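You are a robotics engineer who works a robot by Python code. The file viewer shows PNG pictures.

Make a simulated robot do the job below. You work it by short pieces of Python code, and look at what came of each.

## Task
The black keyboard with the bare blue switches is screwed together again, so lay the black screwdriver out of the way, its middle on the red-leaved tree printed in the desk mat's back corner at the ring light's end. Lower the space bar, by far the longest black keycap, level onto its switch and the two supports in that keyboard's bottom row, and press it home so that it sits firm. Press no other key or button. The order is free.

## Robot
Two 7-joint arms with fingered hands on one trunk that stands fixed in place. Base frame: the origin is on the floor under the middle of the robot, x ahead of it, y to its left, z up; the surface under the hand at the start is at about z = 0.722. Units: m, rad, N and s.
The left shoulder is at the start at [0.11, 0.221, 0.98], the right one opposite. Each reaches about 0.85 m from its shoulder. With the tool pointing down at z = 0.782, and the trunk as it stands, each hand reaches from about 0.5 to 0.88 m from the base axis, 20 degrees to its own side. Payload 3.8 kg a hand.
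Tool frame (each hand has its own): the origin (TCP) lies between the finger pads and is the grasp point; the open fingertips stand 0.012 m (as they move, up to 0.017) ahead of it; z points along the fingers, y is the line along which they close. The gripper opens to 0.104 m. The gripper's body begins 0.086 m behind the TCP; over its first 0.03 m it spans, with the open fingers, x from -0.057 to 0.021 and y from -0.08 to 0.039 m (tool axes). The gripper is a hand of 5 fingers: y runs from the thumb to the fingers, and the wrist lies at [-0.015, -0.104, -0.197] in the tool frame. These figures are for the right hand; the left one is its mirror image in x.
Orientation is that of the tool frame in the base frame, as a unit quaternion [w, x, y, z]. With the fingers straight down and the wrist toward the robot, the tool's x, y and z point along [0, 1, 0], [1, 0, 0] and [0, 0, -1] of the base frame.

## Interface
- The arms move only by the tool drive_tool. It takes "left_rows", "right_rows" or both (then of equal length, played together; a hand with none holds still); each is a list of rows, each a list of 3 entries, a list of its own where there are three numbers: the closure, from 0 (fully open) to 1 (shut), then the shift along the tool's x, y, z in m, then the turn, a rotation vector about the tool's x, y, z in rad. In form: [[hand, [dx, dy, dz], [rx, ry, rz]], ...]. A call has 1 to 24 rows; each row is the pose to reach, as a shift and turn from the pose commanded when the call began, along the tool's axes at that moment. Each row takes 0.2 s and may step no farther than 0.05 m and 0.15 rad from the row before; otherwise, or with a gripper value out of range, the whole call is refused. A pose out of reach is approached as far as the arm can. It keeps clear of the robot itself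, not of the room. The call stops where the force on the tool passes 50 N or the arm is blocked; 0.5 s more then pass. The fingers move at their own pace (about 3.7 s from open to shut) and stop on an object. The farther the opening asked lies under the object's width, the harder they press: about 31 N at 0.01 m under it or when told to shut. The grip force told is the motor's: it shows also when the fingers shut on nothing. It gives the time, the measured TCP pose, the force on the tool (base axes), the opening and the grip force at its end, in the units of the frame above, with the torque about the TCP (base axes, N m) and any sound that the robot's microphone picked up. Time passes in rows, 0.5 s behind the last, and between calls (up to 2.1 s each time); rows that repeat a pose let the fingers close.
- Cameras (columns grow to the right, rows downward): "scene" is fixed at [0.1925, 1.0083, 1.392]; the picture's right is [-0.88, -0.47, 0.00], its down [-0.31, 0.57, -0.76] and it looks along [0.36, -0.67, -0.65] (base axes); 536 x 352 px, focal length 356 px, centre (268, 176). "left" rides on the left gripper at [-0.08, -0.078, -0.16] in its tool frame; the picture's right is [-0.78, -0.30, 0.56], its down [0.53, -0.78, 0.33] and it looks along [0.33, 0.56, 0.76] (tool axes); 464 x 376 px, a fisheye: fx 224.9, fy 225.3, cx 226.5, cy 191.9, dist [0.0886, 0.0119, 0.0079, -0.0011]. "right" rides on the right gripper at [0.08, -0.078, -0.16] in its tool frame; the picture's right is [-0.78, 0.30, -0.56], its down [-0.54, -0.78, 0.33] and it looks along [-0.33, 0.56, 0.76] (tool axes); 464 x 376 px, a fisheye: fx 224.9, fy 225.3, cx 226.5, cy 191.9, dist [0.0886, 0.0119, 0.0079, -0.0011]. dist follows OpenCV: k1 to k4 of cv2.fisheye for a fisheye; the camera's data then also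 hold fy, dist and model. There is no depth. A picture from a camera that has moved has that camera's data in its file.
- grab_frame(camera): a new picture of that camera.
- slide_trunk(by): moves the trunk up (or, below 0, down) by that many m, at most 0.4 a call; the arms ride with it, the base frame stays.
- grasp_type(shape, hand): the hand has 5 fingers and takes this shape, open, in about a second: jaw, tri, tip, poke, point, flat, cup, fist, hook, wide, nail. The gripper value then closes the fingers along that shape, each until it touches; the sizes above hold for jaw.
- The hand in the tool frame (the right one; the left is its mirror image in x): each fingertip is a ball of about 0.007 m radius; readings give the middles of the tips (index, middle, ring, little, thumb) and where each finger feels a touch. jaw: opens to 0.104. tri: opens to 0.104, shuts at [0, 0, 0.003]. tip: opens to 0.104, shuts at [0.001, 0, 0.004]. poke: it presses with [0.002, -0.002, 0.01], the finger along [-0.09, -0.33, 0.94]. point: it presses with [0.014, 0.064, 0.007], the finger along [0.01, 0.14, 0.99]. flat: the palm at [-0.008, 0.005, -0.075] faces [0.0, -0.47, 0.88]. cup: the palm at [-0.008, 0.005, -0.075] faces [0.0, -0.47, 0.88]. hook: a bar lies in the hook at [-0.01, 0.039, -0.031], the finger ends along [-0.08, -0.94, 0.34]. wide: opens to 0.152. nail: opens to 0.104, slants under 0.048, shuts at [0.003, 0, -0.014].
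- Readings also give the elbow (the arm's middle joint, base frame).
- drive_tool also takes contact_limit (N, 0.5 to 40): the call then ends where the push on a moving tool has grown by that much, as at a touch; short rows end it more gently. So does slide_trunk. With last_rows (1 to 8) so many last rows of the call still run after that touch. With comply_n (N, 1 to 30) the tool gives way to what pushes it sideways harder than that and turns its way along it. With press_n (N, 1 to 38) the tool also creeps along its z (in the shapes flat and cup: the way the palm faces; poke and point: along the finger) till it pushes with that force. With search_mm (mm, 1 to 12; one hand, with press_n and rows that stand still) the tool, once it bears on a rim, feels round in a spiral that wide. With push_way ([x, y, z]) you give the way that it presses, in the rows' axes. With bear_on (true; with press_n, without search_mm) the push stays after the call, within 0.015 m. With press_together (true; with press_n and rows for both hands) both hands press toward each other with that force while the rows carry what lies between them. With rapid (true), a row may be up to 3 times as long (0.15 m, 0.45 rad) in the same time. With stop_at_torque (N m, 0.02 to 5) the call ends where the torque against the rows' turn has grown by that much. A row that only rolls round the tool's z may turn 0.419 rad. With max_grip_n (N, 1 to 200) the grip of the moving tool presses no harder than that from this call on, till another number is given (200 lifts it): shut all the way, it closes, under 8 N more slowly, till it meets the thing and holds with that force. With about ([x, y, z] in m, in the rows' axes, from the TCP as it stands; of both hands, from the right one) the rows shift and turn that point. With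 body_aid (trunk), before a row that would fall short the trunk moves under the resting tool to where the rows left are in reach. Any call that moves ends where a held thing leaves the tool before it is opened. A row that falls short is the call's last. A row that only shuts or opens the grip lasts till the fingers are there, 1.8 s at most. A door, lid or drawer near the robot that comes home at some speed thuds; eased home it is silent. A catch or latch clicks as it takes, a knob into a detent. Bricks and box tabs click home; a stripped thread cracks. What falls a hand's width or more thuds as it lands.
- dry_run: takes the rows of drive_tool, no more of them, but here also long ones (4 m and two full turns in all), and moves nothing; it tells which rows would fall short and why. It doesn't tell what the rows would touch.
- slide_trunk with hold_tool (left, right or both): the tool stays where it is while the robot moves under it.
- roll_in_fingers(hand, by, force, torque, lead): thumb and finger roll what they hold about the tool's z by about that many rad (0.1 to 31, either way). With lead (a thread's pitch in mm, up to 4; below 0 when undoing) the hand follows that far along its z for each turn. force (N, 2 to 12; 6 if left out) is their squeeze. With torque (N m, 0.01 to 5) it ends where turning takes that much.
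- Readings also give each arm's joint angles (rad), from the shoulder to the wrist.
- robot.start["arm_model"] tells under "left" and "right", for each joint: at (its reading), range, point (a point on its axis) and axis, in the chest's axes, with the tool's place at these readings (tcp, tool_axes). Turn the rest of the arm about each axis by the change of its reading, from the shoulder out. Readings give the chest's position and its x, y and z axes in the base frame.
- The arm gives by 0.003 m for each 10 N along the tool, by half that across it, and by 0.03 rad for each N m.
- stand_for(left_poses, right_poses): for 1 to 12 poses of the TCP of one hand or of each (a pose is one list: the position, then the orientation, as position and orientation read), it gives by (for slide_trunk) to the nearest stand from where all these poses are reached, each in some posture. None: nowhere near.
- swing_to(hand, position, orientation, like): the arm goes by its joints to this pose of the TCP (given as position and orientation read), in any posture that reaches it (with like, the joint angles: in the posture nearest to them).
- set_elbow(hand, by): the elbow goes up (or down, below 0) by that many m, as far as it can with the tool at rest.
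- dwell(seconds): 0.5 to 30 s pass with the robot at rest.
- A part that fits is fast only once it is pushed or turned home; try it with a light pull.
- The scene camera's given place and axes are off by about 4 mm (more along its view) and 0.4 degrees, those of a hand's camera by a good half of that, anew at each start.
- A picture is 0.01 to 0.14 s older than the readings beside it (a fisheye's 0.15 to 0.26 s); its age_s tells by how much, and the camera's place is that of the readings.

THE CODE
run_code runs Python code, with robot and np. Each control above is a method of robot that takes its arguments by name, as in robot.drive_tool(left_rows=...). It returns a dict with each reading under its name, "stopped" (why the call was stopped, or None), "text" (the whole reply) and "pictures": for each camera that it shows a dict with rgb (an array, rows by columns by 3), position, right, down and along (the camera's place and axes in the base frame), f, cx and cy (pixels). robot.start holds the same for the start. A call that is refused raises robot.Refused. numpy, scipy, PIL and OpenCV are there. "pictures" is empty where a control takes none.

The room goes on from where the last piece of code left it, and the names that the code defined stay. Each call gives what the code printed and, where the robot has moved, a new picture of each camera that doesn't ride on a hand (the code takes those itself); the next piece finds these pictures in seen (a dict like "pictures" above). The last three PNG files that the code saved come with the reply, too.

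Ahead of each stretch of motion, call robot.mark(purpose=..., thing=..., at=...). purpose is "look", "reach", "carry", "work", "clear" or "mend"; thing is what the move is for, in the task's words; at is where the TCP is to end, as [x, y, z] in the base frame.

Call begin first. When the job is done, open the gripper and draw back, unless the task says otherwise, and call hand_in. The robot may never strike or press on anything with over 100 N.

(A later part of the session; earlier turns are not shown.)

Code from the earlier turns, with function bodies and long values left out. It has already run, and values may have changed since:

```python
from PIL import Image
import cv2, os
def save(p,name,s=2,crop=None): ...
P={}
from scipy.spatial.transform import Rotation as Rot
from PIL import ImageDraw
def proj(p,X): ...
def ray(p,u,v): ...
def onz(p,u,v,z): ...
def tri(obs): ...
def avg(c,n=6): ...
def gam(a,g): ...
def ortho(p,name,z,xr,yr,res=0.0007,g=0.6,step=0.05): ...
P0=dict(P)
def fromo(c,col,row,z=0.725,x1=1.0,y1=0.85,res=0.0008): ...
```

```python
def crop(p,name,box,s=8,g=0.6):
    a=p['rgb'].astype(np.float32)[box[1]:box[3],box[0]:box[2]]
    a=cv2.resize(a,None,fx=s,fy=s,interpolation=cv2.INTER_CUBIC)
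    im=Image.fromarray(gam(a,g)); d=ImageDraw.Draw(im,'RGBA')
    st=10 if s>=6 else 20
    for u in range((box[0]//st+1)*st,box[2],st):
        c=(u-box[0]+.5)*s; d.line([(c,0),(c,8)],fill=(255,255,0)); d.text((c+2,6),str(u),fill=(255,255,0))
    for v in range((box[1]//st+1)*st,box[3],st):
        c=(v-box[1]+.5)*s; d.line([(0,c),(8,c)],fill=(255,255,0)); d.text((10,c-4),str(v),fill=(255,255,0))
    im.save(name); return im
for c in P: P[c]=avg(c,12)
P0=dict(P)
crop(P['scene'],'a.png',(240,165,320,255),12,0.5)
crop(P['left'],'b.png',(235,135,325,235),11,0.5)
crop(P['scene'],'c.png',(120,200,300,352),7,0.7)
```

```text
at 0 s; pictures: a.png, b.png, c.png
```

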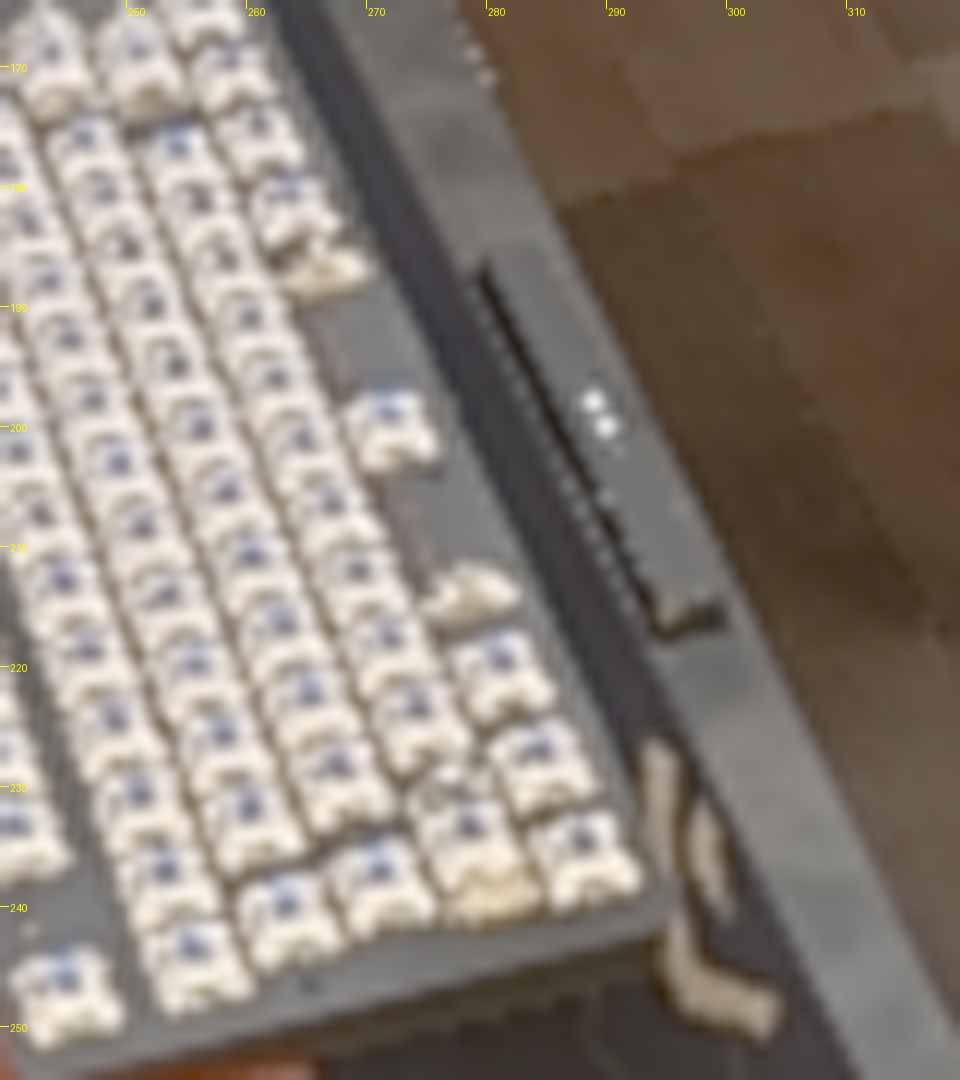

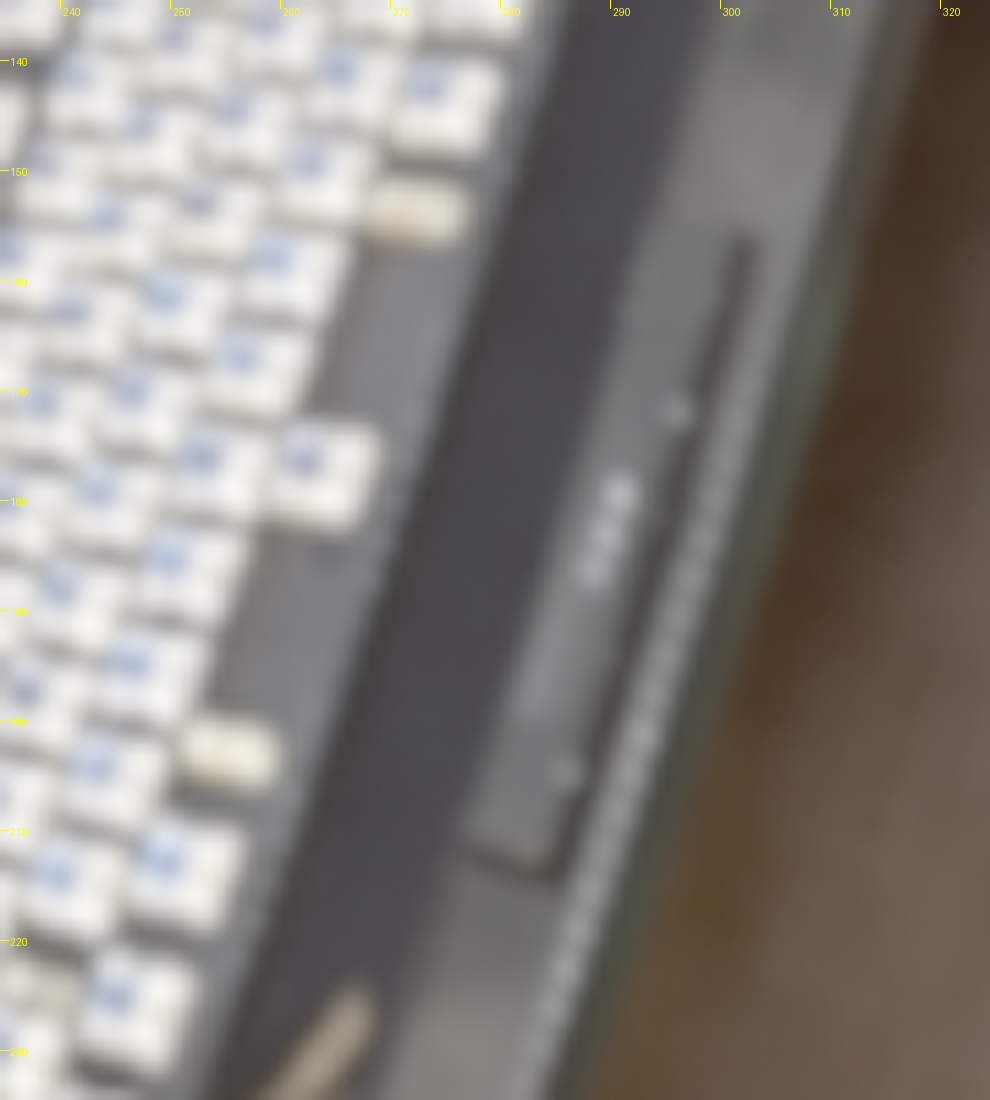

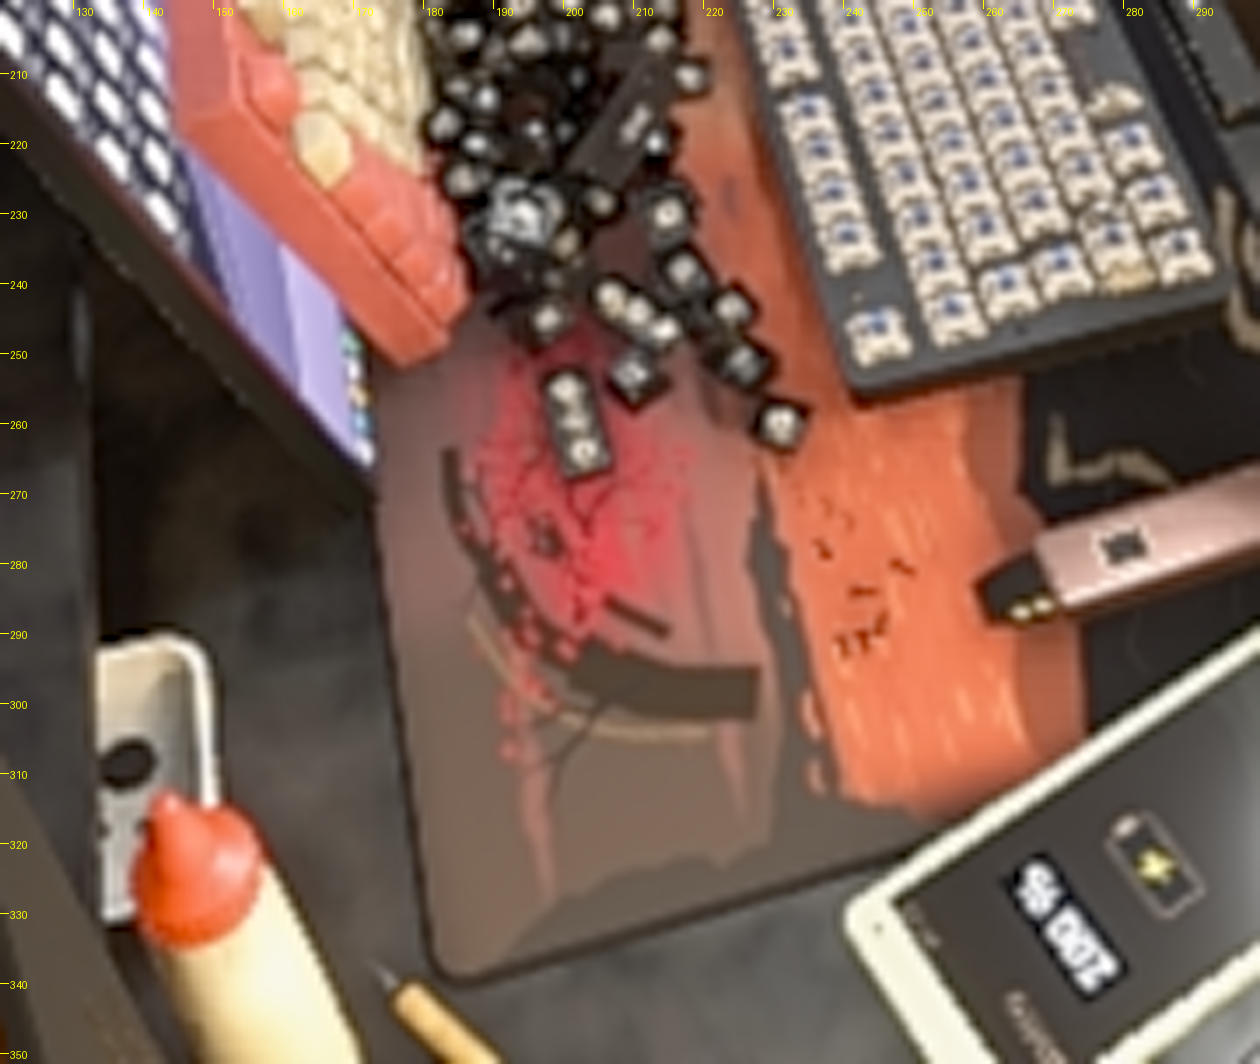

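```python
R0=np.array([[0,1,0],[1,0,0],[0,0,-1.]])
def ori(yaw,tx=0,ty=0):
    return Rot.from_euler('z',yaw,degrees=True).as_matrix()@R0@Rot.from_euler('x',tx,degrees=True).as_matrix()@Rot.from_euler('y',ty,degrees=True).as_matrix()
def quat(R):
    q=Rot.from_matrix(R).as_quat(); return [float(q[3]),float(q[0]),float(q[1]),float(q[2])]
def mat(q): return Rot.from_quat([q[1],q[2],q[3],q[0]]).as_matrix()
def pose(p,R): return [float(a) for a in p]+quat(R)
for nm,p,R in [('sd',(0.815,0.265,0.765),ori(-41)),('sd lean',(0.815,0.265,0.765),ori(-41,0,20)),('tree',(0.51,0.73,0.765),ori(-41)),('tree-30',(0.51,0.73,0.765),ori(-30)),('tree lean',(0.51,0.73,0.765),ori(-35,0,20)),('bar',(0.445,0.41,0.762),ori(46)),('sw',(0.478,0.447,0.79),ori(46))]:
    r=robot.stand_for(left_poses=[pose(p,R)]); print(nm,r['text'])
r=robot.stand_for(right_poses=[pose((0.445,0.41,0.762),ori(46)),pose((0.478,0.447,0.79),ori(46))]); print(r['text'])
S,L,Rr=P0['scene'],P0['left'],P0['right']
print('mon TL',tri([(S,268/3,545/3),(L,152/3,497/3)]))
print('mon TR',tri([(S,303/3,175/3),(L,445/3,8/3)]))
print('red kb TL',tri([(S,437/3,640/3),(L,395/3,495/3)]))
print('mouse',tri([(S,660/3,340/3),(L,900/3,75/3),(Rr,395/3,365/3)]))
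crop(Rr,'a.png',(50,60,160,160),10,0.6)
```

```text
sd by: None
sd lean by: None
tree by: None
tree-30 by: None
tree lean by: None
bar by: 0.0
sw by: 0.0
by: None
mon TL (array([0.62276478, 0.77793771, 1.03489924]), [array([-0.2, -0.5]), array([0.2, 0.4])])
mon TR (array([0.97713716, 0.43254319, 1.03389432]), [array([-0. , -0.2]), array([0.1, 0.2])])
red kb TL (array([0.63916409, 0.68947022, 0.87584812]), [array([-0.4, -0.7]), array([0.3, 0.6])])
mouse (array([0.81542128, 0.16212097, 0.77363023]), [array([2.5, 1.2]), array([-3. ,  0.5]), array([ 3.1, -0.7])])
at 0 s; pictures: scene, a.png
```

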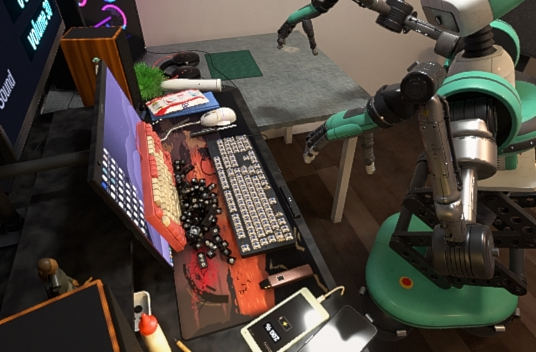

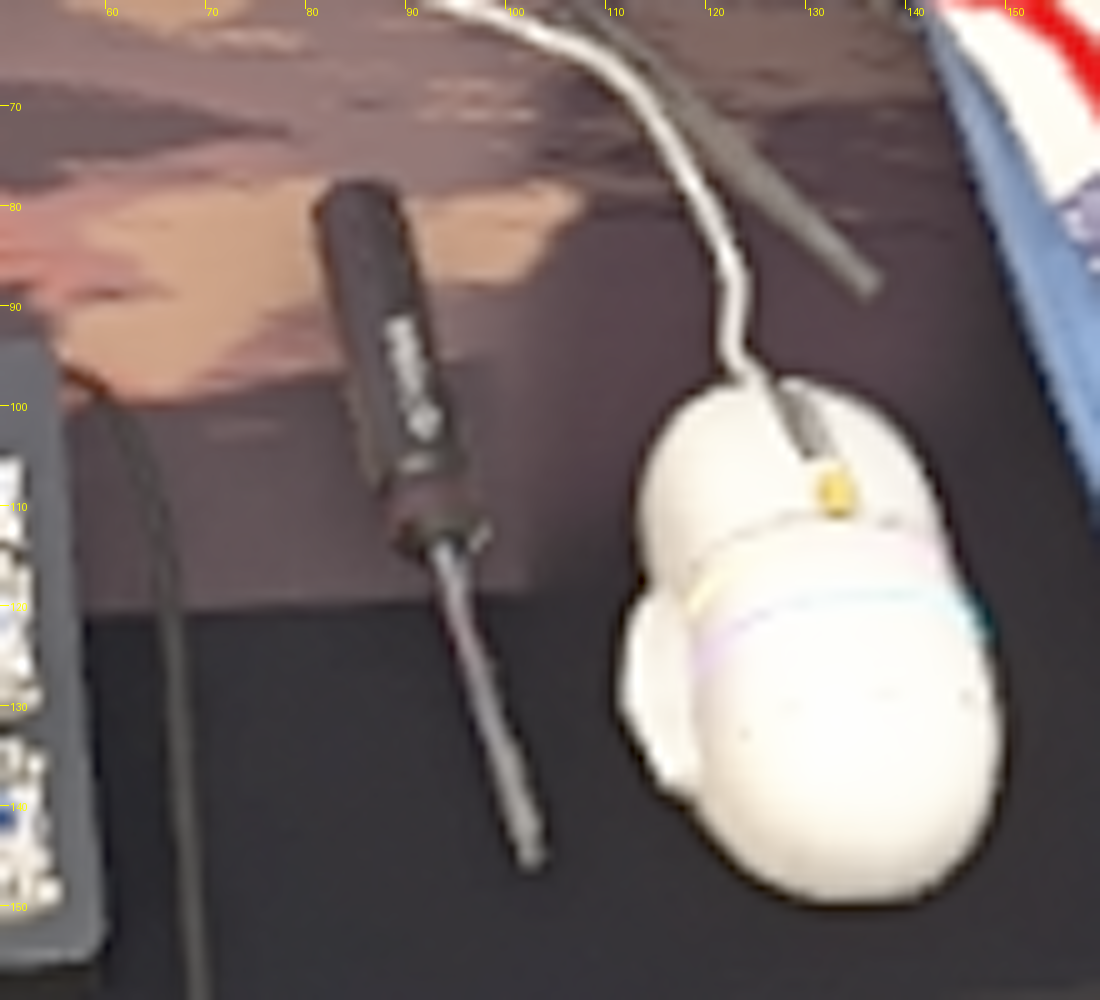

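```python
from scipy.optimize import least_squares
AM=robot.start['arm_model']
last=robot.start
def chest(r=None):
    r=r or last
    return np.array(r['chest position']),np.array(r['chest axes']).T
def fk(h,q,ch=None):
    m=AM[h]; R=np.eye(3); t=np.zeros(3); pts=[]
    for i in range(7):
        a=np.array(m['axis'][i]); a=a/np.linalg.norm(a); c=np.array(m['point'][i])
        pts.append(R@c+t)
        Ri=cv2.Rodrigues(a*(q[i]-m['at'][i]))[0]; ti=c-Ri@c
        t=R@ti+t; R=R@Ri
    cp,cR=ch or chest()
    return cR@(R@np.array(m['tcp'])+t)+cp, cR@R@np.array(m['tool_axes']).T, np.array(pts)@cR.T+cp
def ik(h,p,R,q0,ch=None,w=0.002):
    rg=np.array(AM[h]['range']); q0=np.clip(q0,rg[:,0]+.021,rg[:,1]-.021)
    def f(q):
        a,B,_=fk(h,q,ch); return np.r_[a-p,0.3*Rot.from_matrix(B.T@R).as_rotvec(),w*(q-q0)]
    s=least_squares(f,q0,bounds=(rg[:,0]+.02,rg[:,1]-.02),max_nfev=60); return s.x,np.linalg.norm(s.fun[:6])
for h in ['left','right']:
    a,B,pts=fk(h,last[h+'_joint angles']); print(a.round(4),B.round(3),pts.round(3))
np.set_printoptions(suppress=True,precision=4,linewidth=160)
qL=np.array(last['left_joint angles'])
for nm,p,yaws in [('sd',(0.815,0.265,0.765),[-41]),('tree',(0.51,0.725,0.765),[-41,-25])]:
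  for yaw in yaws:
    for tx in [0,15,-15]:
      for ty in [-20,-30,-40]:
        R=ori(yaw,tx,-ty)
        q,e=ik('left',np.array(p),R,np.array([1.2,0.6,1.0,1.0,1.6,-1,0.5]))
        print(nm,yaw,tx,-ty,'z',R[:,2].round(2),'err %.3f'%e,q.round(2),fk('left',q)[2][[3,5]].round(2).tolist(),robot.stand_for(left_poses=[pose(p,R)])['text'])
```

```text
[0.3164 0.4548 0.9624] [[-0.003  1.    -0.001]
 [ 1.     0.003 -0.002]
 [-0.002 -0.001 -1.   ]] [[0.11  0.152 0.981]
 [0.11  0.221 0.981]
 [0.091 0.296 0.94 ]
 [0.059 0.487 0.869]
 [0.11  0.502 0.964]
 [0.212 0.47  1.16 ]
 [0.245 0.47  1.116]]
[0.6131 0.0048 0.9783] [[ 0.001  1.    -0.   ]
 [ 1.    -0.001  0.   ]
 [ 0.    -0.    -1.   ]] [[ 0.11  -0.152  0.98 ]
 [ 0.11  -0.221  0.98 ]
 [ 0.193 -0.248  0.992]
 [ 0.393 -0.283  1.032]
 [ 0.449 -0.202  1.08 ]
 [ 0.509 -0.01   1.176]
 [ 0.542 -0.01   1.132]]
sd -41 0 20 z [ 0.22  0.26 -0.94] err 0.000 [ 1.5   0.28 -0.36  0.78  0.64 -1.16 -0.81] [[0.38, 0.29, 0.89], [0.7, 0.29, 0.96]] by: None
sd -41 0 30 z [ 0.33  0.38 -0.87] err 0.000 [ 1.39  0.34 -0.44  1.    0.55 -1.1  -0.72] [[0.36, 0.31, 0.86], [0.68, 0.27, 0.94]] by: 0.0
sd -41 0 40 z [ 0.42  0.49 -0.77] err 0.000 [ 1.31  0.38 -0.5   1.14  0.42 -1.02 -0.66] [[0.35, 0.31, 0.84], [0.66, 0.25, 0.93]] by: 0.0
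sd -41 15 20 z [ 0.04  0.42 -0.91] err 0.008 [ 1.83  0.1  -0.4   0.2   0.47 -1.14 -0.91] [[0.4, 0.24, 0.98], [0.73, 0.26, 0.98]] by: None
sd -41 15 30 z [ 0.16  0.52 -0.84] err 0.000 [ 1.61  0.19 -0.5   0.63  0.43 -1.21 -0.82] [[0.39, 0.26, 0.91], [0.72, 0.24, 0.96]] by: None
sd -41 15 40 z [ 0.27  0.62 -0.74] err 0.000 [ 1.58 -0.38  0.88  0.89  2.31  1.04  1.75] [[0.38, 0.13, 0.9], [0.69, 0.22, 0.95]] by: 0.0
sd -41 -15 20 z [ 0.41  0.1  -0.91] err 0.000 [ 1.29  0.37 -0.27  1.03  0.8  -1.   -0.81] [[0.35, 0.32, 0.84], [0.67, 0.32, 0.92]] by: 0.0
sd -41 -15 30 z [ 0.5   0.23 -0.84] err 0.000 [ 1.21  0.41 -0.34  1.19  0.65 -0.89 -0.7 ] [[0.33, 0.33, 0.82], [0.65, 0.3, 0.91]] by: 0.0
sd -41 -15 40 z [ 0.57  0.36 -0.74] err 0.000 [ 1.14  0.42 -0.39  1.29  0.45 -0.8  -0.59] [[0.32, 0.33, 0.81], [0.63, 0.27, 0.89]] by: 0.0
tree -41 0 20 z [ 0.22  0.26 -0.94] err 0.000 [ 1.05  1.11  0.26  0.67  1.21 -1.51 -1.69] [[0.21, 0.49, 0.9], [0.4, 0.75, 0.96]] by: None
tree -41 0 30 z [ 0.33  0.38 -0.87] err 0.000 [ 0.63  1.07  0.55  0.99  1.3  -1.37 -1.67] [[0.17, 0.48, 0.87], [0.37, 0.73, 0.94]] by: 0.0
tree -41 0 40 z [ 0.42  0.49 -0.77] err 0.000 [ 0.44  0.97  0.73  1.19  1.27 -1.26 -1.72] [[0.14, 0.47, 0.83], [0.36, 0.71, 0.93]] by: 0.0
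tree -41 15 20 z [ 0.04  0.42 -0.91] err 0.000 [ 1.08  1.12  0.07  0.79  1.08 -1.51 -1.58] [[0.21, 0.49, 0.91], [0.44, 0.72, 0.98]] by: None
tree -41 15 30 z [ 0.16  0.52 -0.84] err 0.000 [ 0.63  1.17  0.33  1.07  1.22 -1.35 -1.56] [[0.17, 0.49, 0.89], [0.41, 0.7, 0.96]] by: 0.0
tree -41 15 40 z [ 0.27  0.62 -0.74] err 0.000 [2.38 0.47 2.04 1.26 1.74 1.07 0.23] [[0.34, 0.38, 1.08], [0.39, 0.68, 0.95]] by: 0.0
tree -41 -15 20 z [ 0.41  0.1  -0.91] err 0.000 [ 1.18  1.1   0.39  0.43  1.25 -1.54 -1.85] [[0.22, 0.49, 0.92], [0.36, 0.78, 0.92]] by: None
tree -41 -15 30 z [ 0.5   0.23 -0.84] err 0.000 [ 0.7   1.    0.71  0.86  1.38 -1.42 -1.77] [[0.18, 0.48, 0.85], [0.34, 0.76, 0.91]] by: 0.0
tree -41 -15 40 z [ 0.57  0.36 -0.74] err 0.000 [ 0.53  0.88  0.86  1.09  1.37 -1.31 -1.82] [[0.16, 0.46, 0.82], [0.33, 0.73, 0.89]] by: 0.0
tree -25 0 20 z [ 0.14  0.31 -0.94] err 0.000 [ 0.68  1.12  0.43  0.98  1.23 -1.34 -1.29] [[0.17, 0.49, 0.88], [0.39, 0.72, 0.96]] by: 0.0
tree -25 0 30 z [ 0.21  0.45 -0.87] err 0.000 [ 0.43  1.04  0.62  1.21  1.17 -1.21 -1.28] [[0.14, 0.48, 0.85], [0.38, 0.69, 0.94]] by: 0.0
tree -25 0 40 z [ 0.27  0.58 -0.77] err 0.000 [ 0.27  0.96  0.72  1.38  1.1  -1.07 -1.3 ] [[0.12, 0.47, 0.83], [0.37, 0.66, 0.93]] by: 0.0
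tree -25 15 20 z [-0.08  0.41 -0.91] err 0.000 [ 0.94  1.15  0.09  0.93  1.05 -1.42 -1.22] [[0.2, 0.49, 0.9], [0.44, 0.7, 0.98]] by: 0.0
tree -25 15 30 z [ 0.01  0.55 -0.84] err 0.000 [ 0.54  1.2   0.31  1.18  1.11 -1.25 -1.17] [[0.16, 0.5, 0.89], [0.42, 0.67, 0.96]] by: 0.0
tree -25 15 40 z [ 0.09  0.67 -0.74] err 0.000 [2.36 0.36 2.04 1.36 1.82 0.88 0.43] [[0.36, 0.35, 1.08], [0.41, 0.65, 0.95]] by: 0.0
tree -25 -15 20 z [ 0.36  0.21 -0.91] err 0.000 [ 0.62  1.    0.69  0.98  1.31 -1.32 -1.4 ] [[0.17, 0.48, 0.85], [0.35, 0.74, 0.92]] by: 0.0
tree -25 -15 30 z [ 0.41  0.36 -0.84] err 0.000 [ 0.45  0.89  0.81  1.2   1.26 -1.19 -1.41] [[0.14, 0.46, 0.82], [0.34, 0.71, 0.91]] by: 0.0
tree -25 -15 40 z [ 0.45  0.5  -0.74] err 0.000 [ 0.33  0.8   0.86  1.37  1.22 -1.03 -1.44] [[0.12, 0.45, 0.79], [0.33, 0.68, 0.89]] by: 0.0
at 0 s; pictures: scene
```

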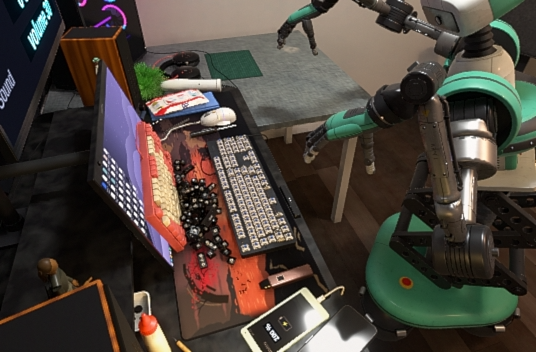

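```python
from scipy.spatial.transform import Slerp
from scipy.interpolate import PchipInterpolator
CMD={h:[np.array(last[h+'_position']),mat(last[h+'_orientation']),0.0] for h in ['left','right']}
def meas(h='left'): return np.array(last[h+'_position']),mat(last[h+'_orientation'])
def plan(h,wps,vs=0.04,ws=0.12,n=None,ease=True):
    p0,Rs,g0=CMD[h]
    ps=np.array([p0]+[w[0] for w in wps],float); Rr_=Rot.from_matrix([Rs]+[w[1] for w in wps]); gs=[g0]+[w[2] for w in wps]
    d=[max(np.linalg.norm(ps[i+1]-ps[i])/vs,(Rr_[i].inv()*Rr_[i+1]).magnitude()/ws,0.3) for i in range(len(wps))]
    s=np.r_[0,np.cumsum(d)]
    if n is None: n=int(np.ceil(s[-1]*(1.25 if ease else 1)))+(1 if ease else 0)
    t=np.arange(1,n+1)/n
    if ease:
        a=0.2; t=np.where(t<a,t*t/(2*a),np.where(t>1-a,1-a-(1-t)**2/(2*a),t-a/2))/(1-a)
    t=np.clip(t*s[-1],0,s[-1])
    return list(zip(PchipInterpolator(s,ps)(t),Slerp(s,Rr_)(t).as_matrix(),np.interp(t,s,gs)))
def rows_of(h,path):
    p0,Rs,_=CMD[h]
    return [[float(g),(Rs.T@(p-p0)).tolist(),Rot.from_matrix(Rs.T@R).as_rotvec().tolist()] for p,R,g in path]
def show(r,h='left'):
    print('\n'.join(l for l in r['text'].split('\n') if not l.startswith(('right' if h=='left' else 'left','chest axes','trunk'))))
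def run(h,path,**kw):
    global last
    r=robot.drive_tool(**{h+'_rows':rows_of(h,path)},**kw); last=r
    if r['stopped'] or 'press_n' in kw or 'comply_n' in kw: CMD[h]=[*meas(h),path[-1][2]]
    else: CMD[h]=list(path[-1])
    show(r,h); return r
def dry(h,path): print(robot.dry_run(**{h+'_rows':rows_of(h,path)})['text'])
zc=0.762
for nm,p,e,t in [('R',Rr,(84.8,79),(102.5,146))]:
    a=onz(p,*e,zc); b=onz(p,*t,0.76); print(nm,a,b,np.linalg.norm(a-b),np.degrees(np.arctan2(*(a-b)[1::-1])))
print('dia',np.linalg.norm(onz(Rr,82.6,90,zc)-onz(Rr,91.6,89,zc)))
Rsd=ori(-41,0,30); ax=np.array([np.cos(np.radians(49)),np.sin(np.radians(49)),0])
gsd=np.array([0.806,0.257,0.762])
pre=gsd+[0,0,0.07]-0.02*ax
path=plan('left',[((0.58,0.37,0.92),ori(-22,0,20),0.3),(pre,Rsd,0.58)])
print(len(path)); dry('left',path)
```

```text
R [0.8397 0.3026 0.762 ] [0.738  0.1799 0.76  ] 0.1593535599109449 50.36522861309302
dia 0.01819105477910075
19
every row is in reach
left fingertips at the last pose, as now bent (base frame): [[0.835, 0.2, 0.827], [0.846, 0.211, 0.835], [0.855, 0.22, 0.847], [0.855, 0.225, 0.871], [0.75, 0.281, 0.831]]
at 0 s; pictures: scene
```

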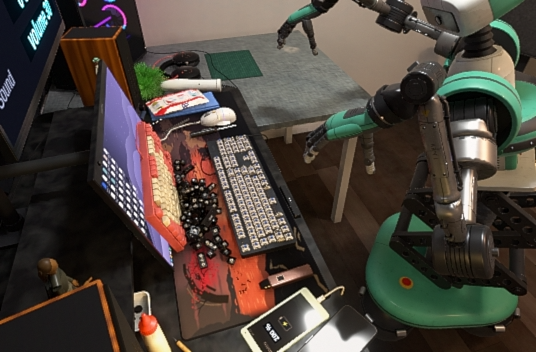

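```python
VIEWS=[]  # (camera, picture, reading)
for c in ['left','right','scene']: VIEWS.append((c,P0[c],robot.start))
def look(c='left',n=8):
    p=avg(c,n); VIEWS.append((c,p,last)); return p
robot.mark(purpose='reach',thing='black screwdriver',at=gsd.tolist())
last=robot.grasp_type(shape='tip',hand='left'); show(last)
r=run('left',path)
L1=look('left'); R1=look('right')
crop(L1,'a.png',(0,0,464,376),3,0.7); crop(R1,'b.png',(0,0,232,188),5,0.7)
```

```text
time: 0.9
left_position: [0.3158, 0.4553, 0.9604]
left_orientation: [0.0, 0.706, 0.708, 0.0]
left_contact_force: [-0.1, -0.2, 0.9]
left_torque: [-0.03, -0.01, -0.01]
left_gripper_width: 0.1032
left_grip_force: 0.1
left_shape: tip
left_fingertips: [[-0.0017, 0.0583, 0.0027], [0.0094, -0.0028, -0.0436], [0.0253, -0.0083, -0.051], [0.0368, -0.0078, -0.0567], [-0.0003, -0.0599, 0.0016]]
left_joint angles: [-0.077, 1.038, 1.517, 2.246, 1.611, -2.011, 0.161]
left_elbow: [0.0589, 0.4869, 0.8681]
chest position: [0.0731, -0.0003, 0.9944]
time: 5.2
left_position: [0.7939, 0.2431, 0.8304]
left_orientation: [-0.106, 0.878, 0.403, 0.234]
left_contact_force: [1.0, 0.3, -0.4]
left_torque: [0.0, -0.02, -0.01]
left_gripper_width: 0.0426
left_grip_force: 0.0
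left_shape: tip
left_fingertips: [[-0.0008, 0.0289, 0.0041], [0.0089, -0.0036, -0.0466], [0.0251, -0.0072, -0.0565], [0.036, -0.0079, -0.0625], [-0.0003, -0.0301, 0.0028]]
left_joint angles: [-0.899, 2.519, 1.131, 1.173, 1.515, -0.7, -0.216]
left_elbow: [0.3525, 0.3722, 1.0408]
left joints allow a turn about the tool's z of: [0.175, -0.873]
chest position: [0.0741, -0.0, 0.9918]
at 5 s; pictures: scene, a.png, b.png
```

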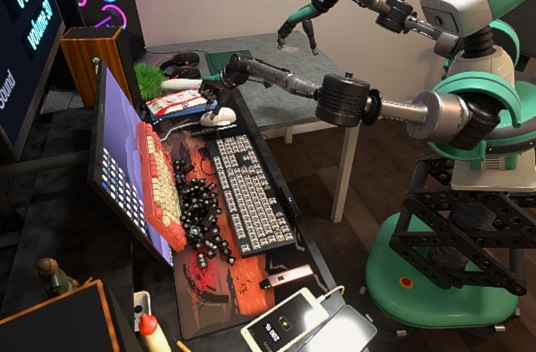

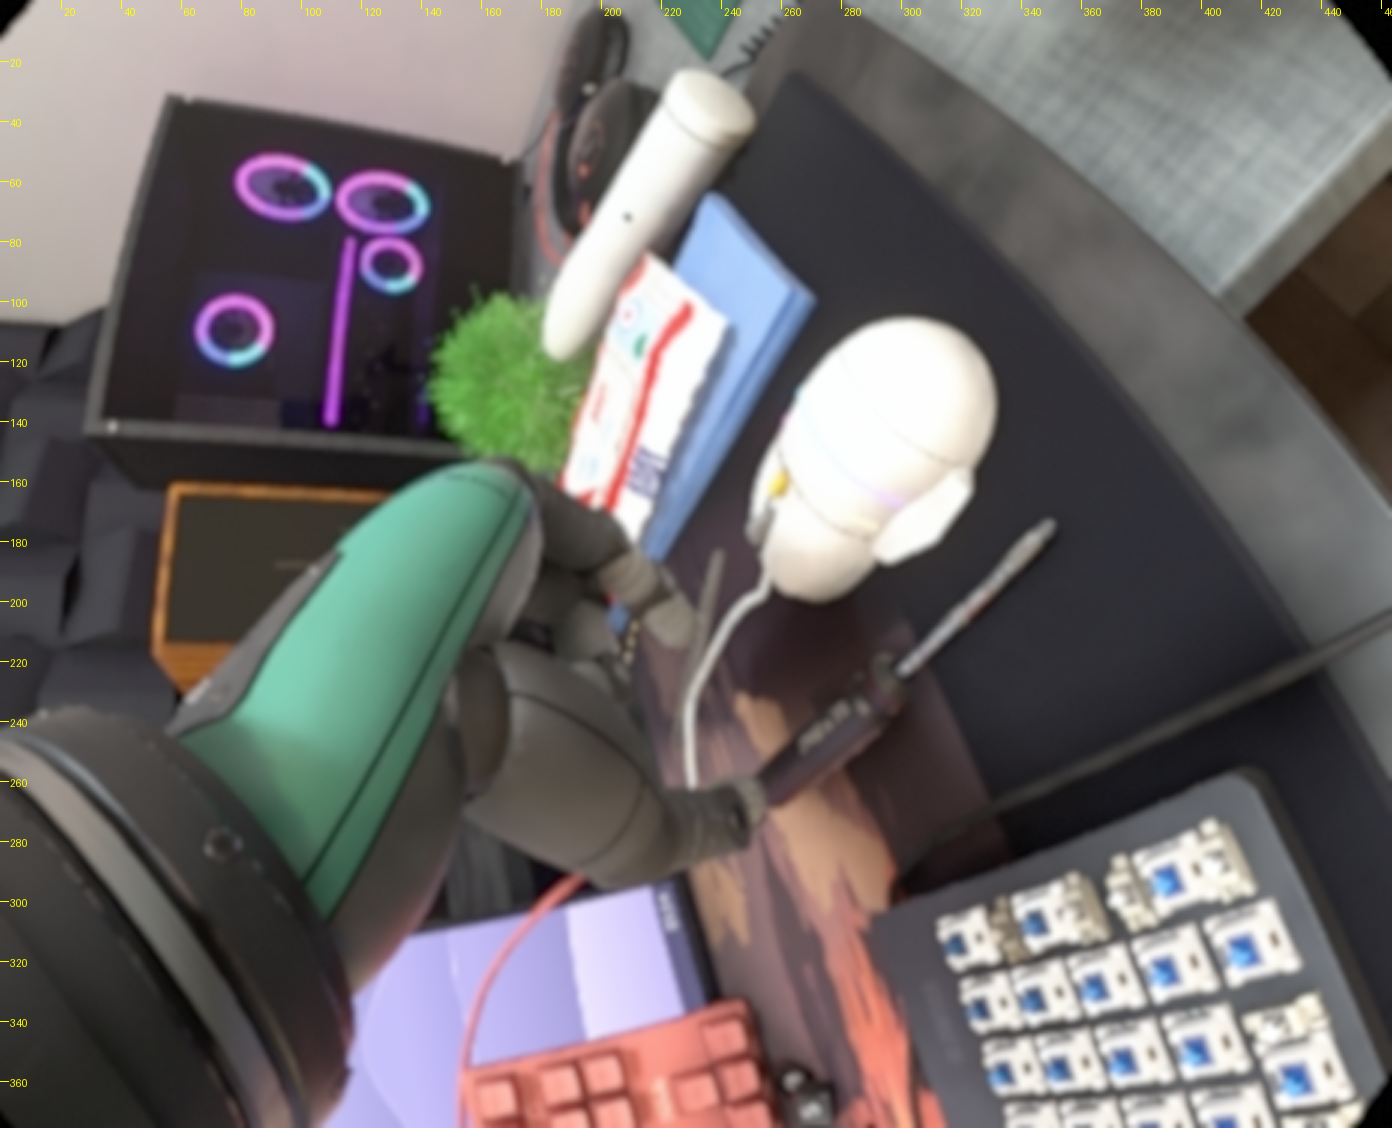

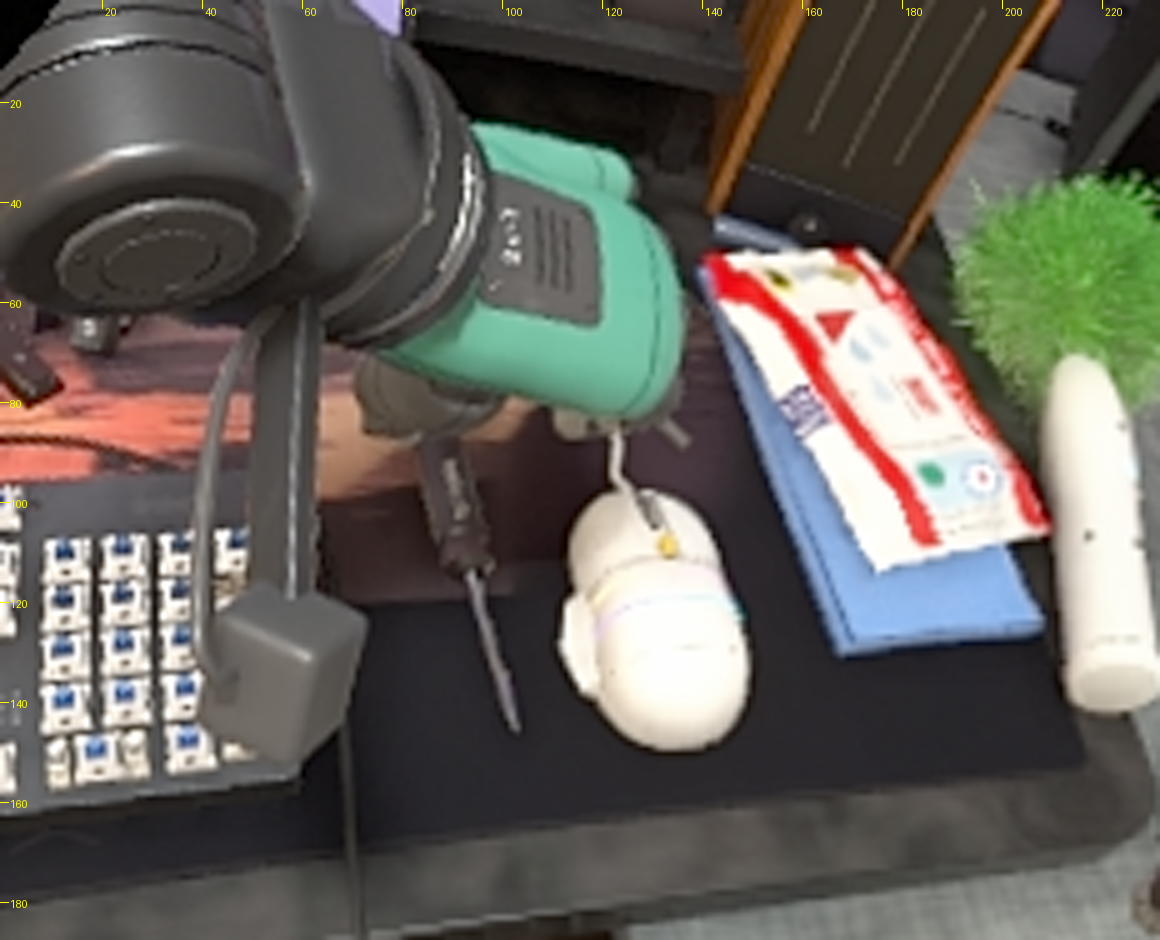

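```python
from scipy import ndimage as ndi
KEYS=[]
def addrow(y,ws,x0=0,grp=0,f=0):
    x=x0
    for w in ws:
        if w>0: KEYS.append((x+w/2,y,grp,f))
        x+=abs(w)
addrow(0,[1.25]*3+[6.25]+[1.25]*4); addrow(1,[2.25]+[1]*10+[2.75]); addrow(2,[1.75]+[1]*11+[2.25]); addrow(3,[1.5]+[1]*12+[1.5]); addrow(4,[1]*13+[2])
addrow(5.25,[1,-1,1,1,1,1,-.5,1,1,1,1,-.5,1,1,1,1],f=1)
addrow(5.25,[1]*3,15.25,1,1); addrow(4,[1]*3,15.25,1); addrow(3,[1]*3,15.25,1); addrow(1,[-1,1],15.25,1); addrow(0,[1]*3,15.25,1)
addrow(4,[1]*4,18.5,2); [addrow(y,[1]*3,18.5,2) for y in (1,2,3)]; addrow(0,[2,1],18.5,2); addrow(2.5,[1],21.5,2); addrow(0.5,[1],21.5,2)
KEYS=np.array(KEYS)
def kbR(k): return Rot.from_euler('ZXY',k[3:6]).as_matrix()
def kbpts(k):
    x=KEYS[:,0]-6.875+(KEYS[:,2]==1)*k[7]+(KEYS[:,2]==2)*k[8]; y=KEYS[:,1]+KEYS[:,3]*k[9]
    return np.stack([x*k[6],y*k[6],0*x],1)@kbR(k).T+k[:3]
def blobs(p,sig=0.8,thr=6):
    a=p['rgb'].astype(float); b=a[...,2]-a[...,0]
    g=ndi.gaussian_filter(b,sig)-ndi.gaussian_filter(b,sig*3)
    m=(g==ndi.maximum_filter(g,int(2*round(sig*1.6)+1)))&(g>thr); out=[]
    for v,u in zip(*np.nonzero(m)):
        if 2<v<g.shape[0]-3 and 2<u<g.shape[1]-3:
            du=(g[v,u-1]-g[v,u+1])/(2*(g[v,u-1]-2*g[v,u]+g[v,u+1])); dv=(g[v-1,u]-g[v+1,u])/(2*(g[v-1,u]-2*g[v,u]+g[v+1,u]))
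            out.append((u+du,v+dv))
    return np.array(out)
def overlay(p,name,box,s,sets,g=0.7):
    im=crop(p,name,box,s,g); d=ImageDraw.Draw(im)
    for pts,col in sets:
        for u,v in np.atleast_2d(pts):
            x=(u-box[0]+.5)*s; y=(v-box[1]+.5)*s; d.ellipse([x-2,y-2,x+2,y+2],outline=col)
    im.save(name)
k0=np.array([0.4787,0.4477,0.775,np.radians(-45.5),0.03,0,0.01905,0,0,0])
overlay(S,'a.png',(195,125,310,265),8,[(blobs(S,0.8,3),'lime'),(proj(S,kbpts(k0)),'red')])
overlay(L,'b.png',(180,50,320,255),6,[(blobs(L,1,2),'lime'),(proj(L,kbpts(k0)),'red')])
overlay(L1,'c.png',(220,150,464,376),5,[(blobs(L1,2,8),'lime'),(proj(L1,kbpts(k0)),'red')])
```

```text
at 5 s; pictures: a.png, b.png, c.png
```

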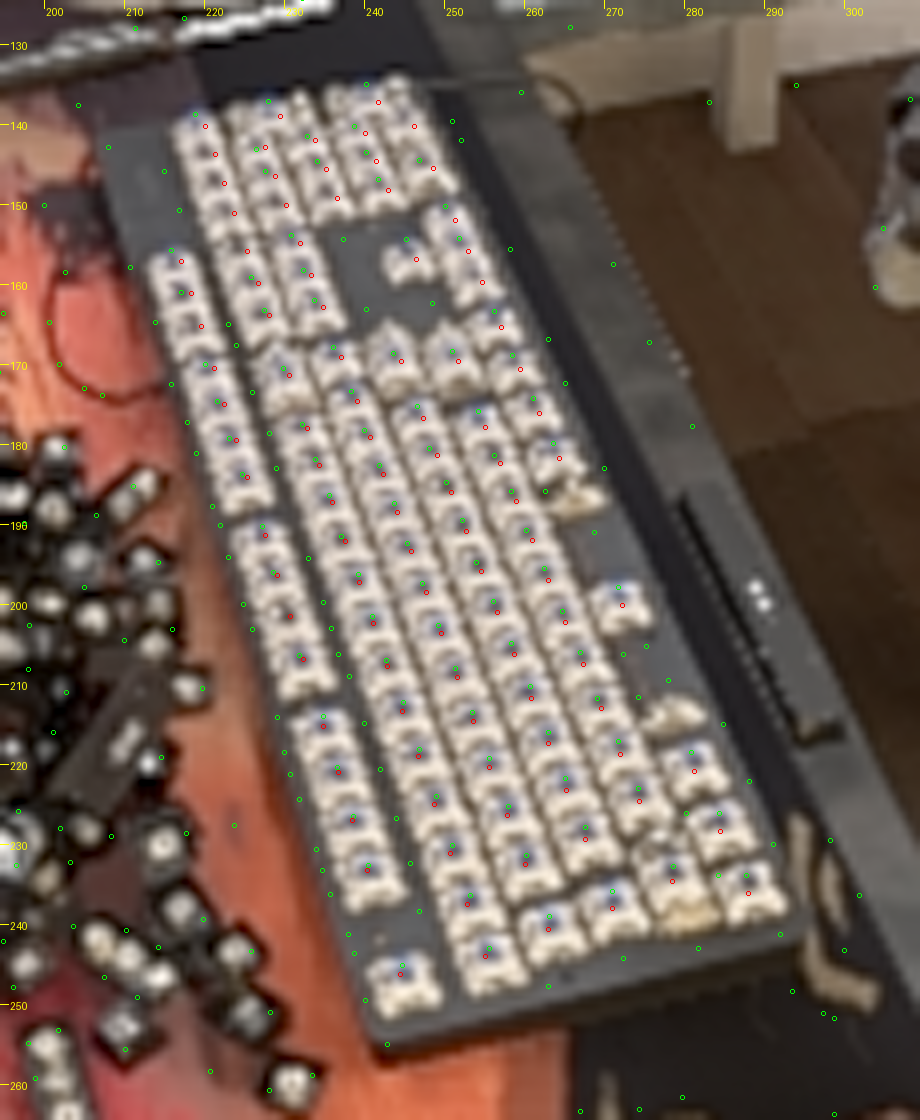

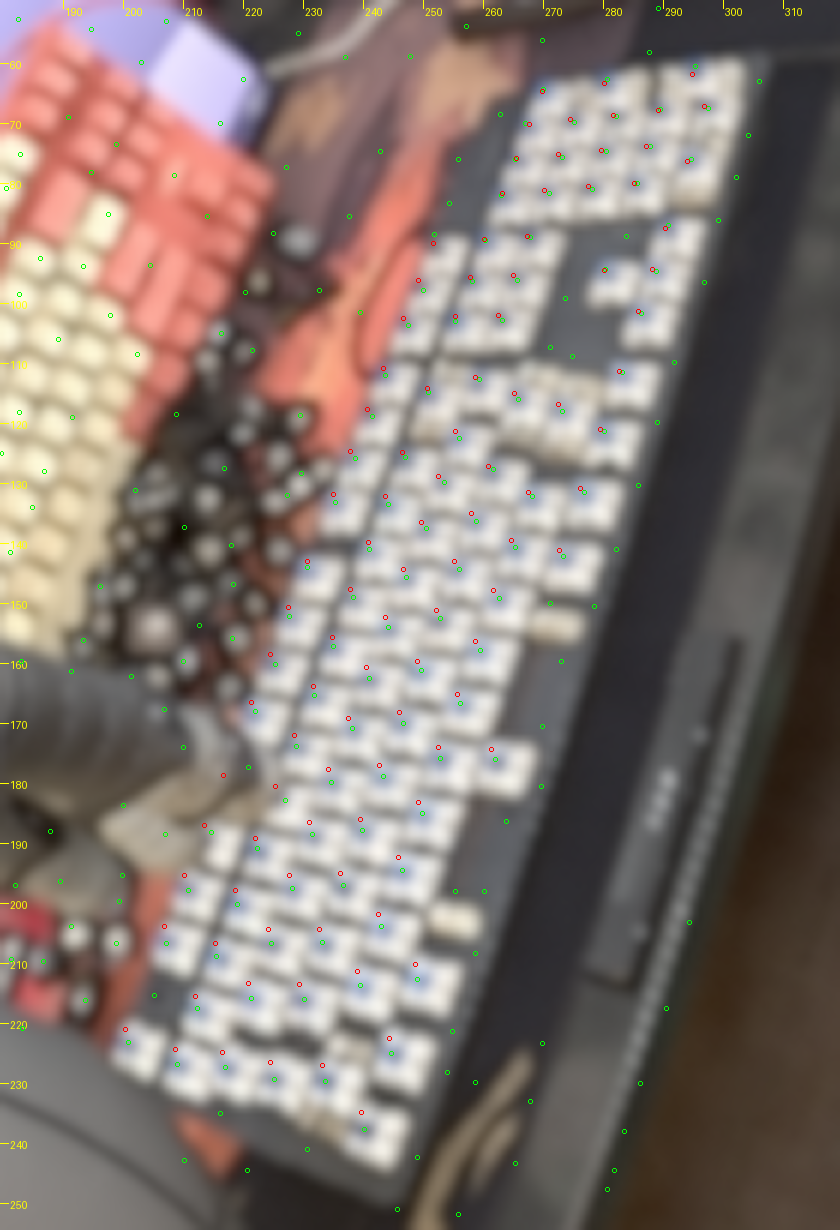

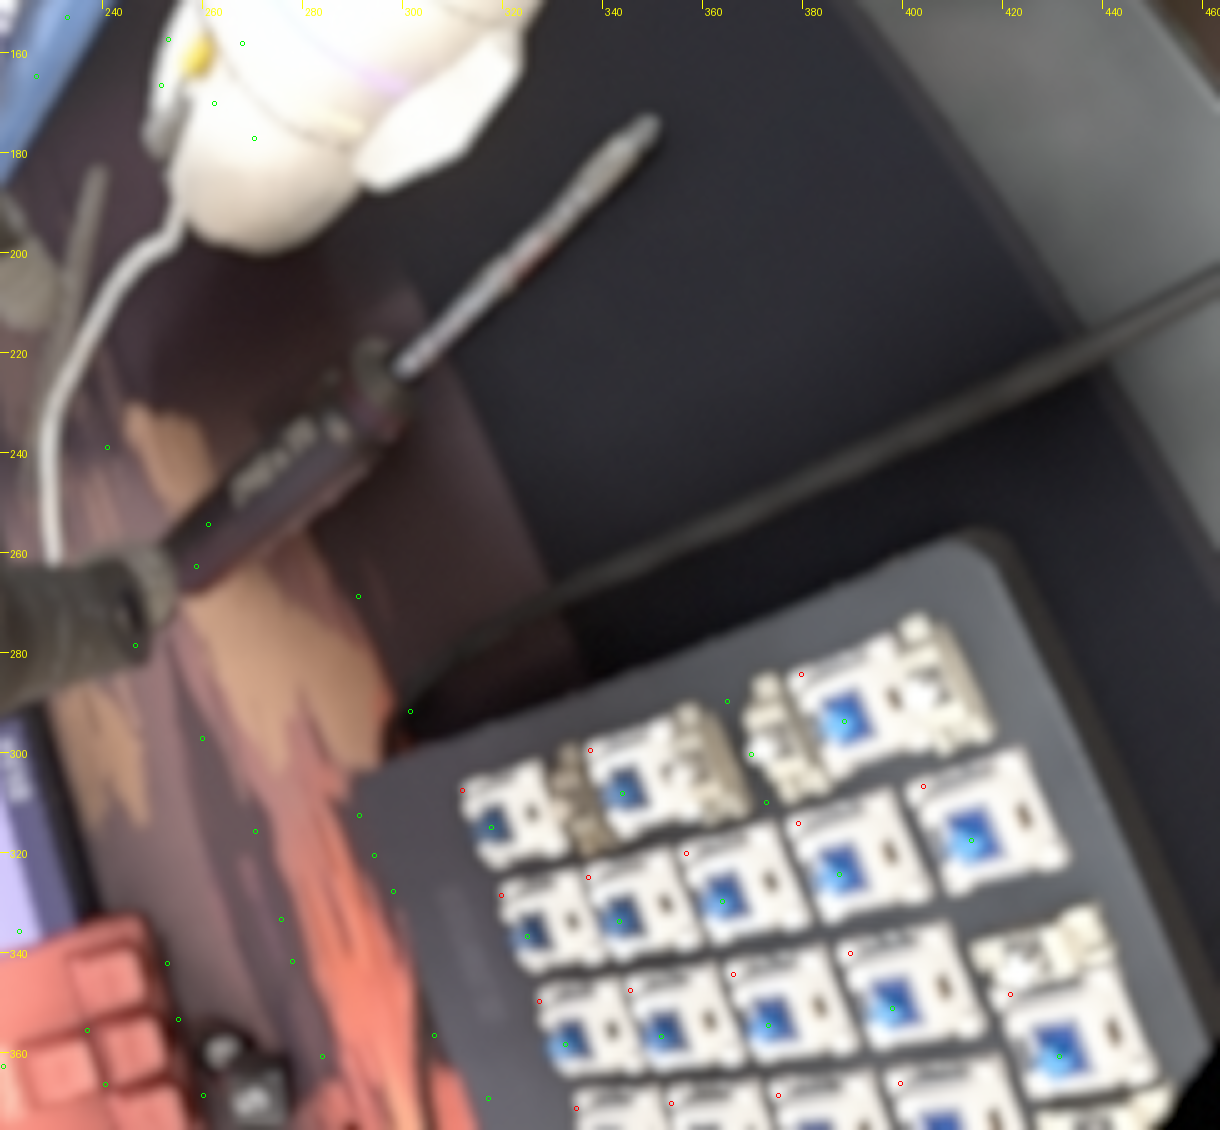

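```python
def corr(p,c):
    B=np.stack([p['right'],p['down'],p['along']],1); U,_,Vt=np.linalg.svd(B); B=U@Vt
    q=dict(p); q['position']=p['position']+B@c[:3]; B2=B@cv2.Rodrigues(np.array(c[3:6],float))[0]
    q['right'],q['down'],q['along']=B2.T; q['cx']=p['cx']-0.5; q['cy']=p['cy']-0.5; return q
def match(p,pred,sig,thr,tol,mask=None):
    b=blobs(p,sig,thr); out=[]
    H,W=p['rgb'].shape[:2]
    for i,(u,v) in enumerate(pred):
        if not(5<u<W-5 and 5<v<H-5): continue
        if mask and not mask(u,v): continue
        d=np.linalg.norm(b-[u,v],axis=1); j=d.argmin()
        if d[j]<tol: out.append((i,*b[j]))
    return np.array(out)
OBS=[]
OBS.append(['scene',S,match(S,proj(S,kbpts(k0))+[-.5,-1.5],0.8,3,1.6),0.6])
OBS.append(['left',L,match(L,proj(L,kbpts(k0))+[.5,1.3],1,2,2),0.4])
OBS.append(['left',L1,match(L1,proj(L1,kbpts(k0))+[7,9.5],2,8,5),0.8])
print(proj(Rr,kbpts(k0))[-17:-13],blobs(Rr,1.2,15)[:0])
m=match(Rr,proj(Rr,kbpts(k0)),1.2,12,6); print(len(m),(m[:,1:]-proj(Rr,kbpts(k0))[m[:,0].astype(int)]).round(1).tolist())
OBS.append(['right',Rr,m,0.5])
CI={'scene':0,'left':1,'right':2}
def bundle(extra=None,verbose=True):
    global KB,CC,VC
    n=len(OBS)
    def f(x):
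        k=x[:10]; cc=x[10:28].reshape(3,6); vc=x[28:].reshape(n,6); X=kbpts(k); res=[]
        for j,(c,p,m,sg) in enumerate(OBS):
            res.append(((proj(corr(p,cc[CI[c]]+vc[j]),X[m[:,0].astype(int)])-m[:,1:])/sg).ravel())
        res=np.concatenate(res); res=np.sign(res)*np.sqrt(2*(np.sqrt(1+res**2)-1))
        pri=[cc[0,:3]/.004,cc[0,3:]/.006,cc[1:,:3].ravel()/.002,cc[1:,3:].ravel()/.004,vc[:,:3].ravel()/.0004,vc[:,3:].ravel()/.0012,[(k[6]-.01905)/.00004]]
        if extra: pri.append(extra(k,cc,vc))
        return np.concatenate([res]+pri)
    s=least_squares(f,np.r_[k0,np.zeros(18+6*n)],x_scale=0.001)
    x=s.x; sd=np.sqrt(np.diag(np.linalg.inv(s.jac.T@s.jac)))
    KB=x[:10]; CC=x[10:28].reshape(3,6); VC=x[28:].reshape(n,6)
    print('kb',KB[:3],np.degrees(KB[3:6]),KB[6]*1000,KB[7:],'sd',sd[:3],np.degrees(sd[3:6])); print(CC); print('sd left',sd[16:22])
    for j,(c,p,m,sg) in enumerate(OBS):
        e=proj(corr(p,CC[CI[c]]+VC[j]),kbpts(KB)[m[:,0].astype(int)])-m[:,1:]; print(c,len(m),np.median(np.linalg.norm(e,axis=1)).round(2),VC[j])
bundle()
def cal(p,c='left'):
    for j,o in enumerate(OBS):
        if o[1] is p and j<len(VC): return corr(p,CC[CI[o[0]]]+VC[j])
    return corr(p,CC[CI[c]])
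print('tip',tri([(cal(L1),350,173.5),(cal(Rr),102.6,146)]))
print('shaft root',tri([(cal(L1),299.5,224),(cal(Rr),93.4,113.3)]))
print('mat corner',tri([(cal(L1),264.5,22),(cal(Rr),216.5,152.5)]))
print('patch',tri([(cal(L1),245,230),(cal(Rr),108,79)]))
ortho(cal(L1),'a.png',0.753,(0.7,0.92),(0.14,0.38),0.00025,step=0.02)
ortho(cal(Rr),'b.png',0.753,(0.7,0.92),(0.14,0.38),0.00025,step=0.02)
```

```text
[[ 15.371  107.6367]
 [ 27.0537 106.9637]
 [ 38.5799 106.3853]
 [ 49.929  105.9006]] []
17 [[-2.9, 1.9], [-2.8, 1.8], [-2.9, 1.7], [-2.9, 1.7], [-3.1, 1.6], [-3.1, 1.5], [-3.0, 1.5], [-3.1, 1.6], [-3.2, 1.5], [-3.1, 1.4], [-2.9, 1.9], [-3.0, 1.7], [-2.9, 1.6], [-3.1, 1.5], [-3.2, 1.3], [-3.0, 1.5], [-3.0, 1.4]]
kb [0.472  0.4475 0.7769] [-45.3201   0.2083  -0.169 ] 19.017520922963918 [-0.0213 -0.0412  0.0058] sd [0.0015 0.0014 0.0018] [0.1466 0.2693 0.1727]
[[ 0.0016  0.0012 -0.004  -0.0023  0.0051  0.0066]
 [-0.     -0.001   0.0021 -0.0019  0.0004 -0.0015]
 [-0.0001  0.0002 -0.0012  0.0011 -0.0018 -0.0006]]
sd left [0.0015 0.0012 0.0015 0.0024 0.003  0.0026]
scene 93 0.24 [ 0.      0.     -0.     -0.0001  0.0002  0.0003]
left 101 0.26 [ 0.      0.      0.     -0.0003  0.0001  0.    ]
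left 13 0.15 [-0.     -0.0001  0.0001  0.0001 -0.0001 -0.0001]
right 17 0.11 [-0.      0.     -0.      0.0001 -0.0002 -0.0001]
tip (array([0.7342, 0.1786, 0.7662]), [array([0.4, 0. ]), array([ 0.1, -0.2])])
shaft root (array([0.7812, 0.2339, 0.7631]), [array([-0.7,  0.7]), array([0.2, 0.5])])
mat corner (array([ 0.891 , -0.0214,  0.7536]), [array([-0.9,  0.4]), array([-0.1,  0.6])])
patch (array([0.8836, 0.2747, 0.752 ]), [array([-0.2,  0.4]), array([0.2, 0.2])])
at 5 s; pictures: a.png, b.png
```

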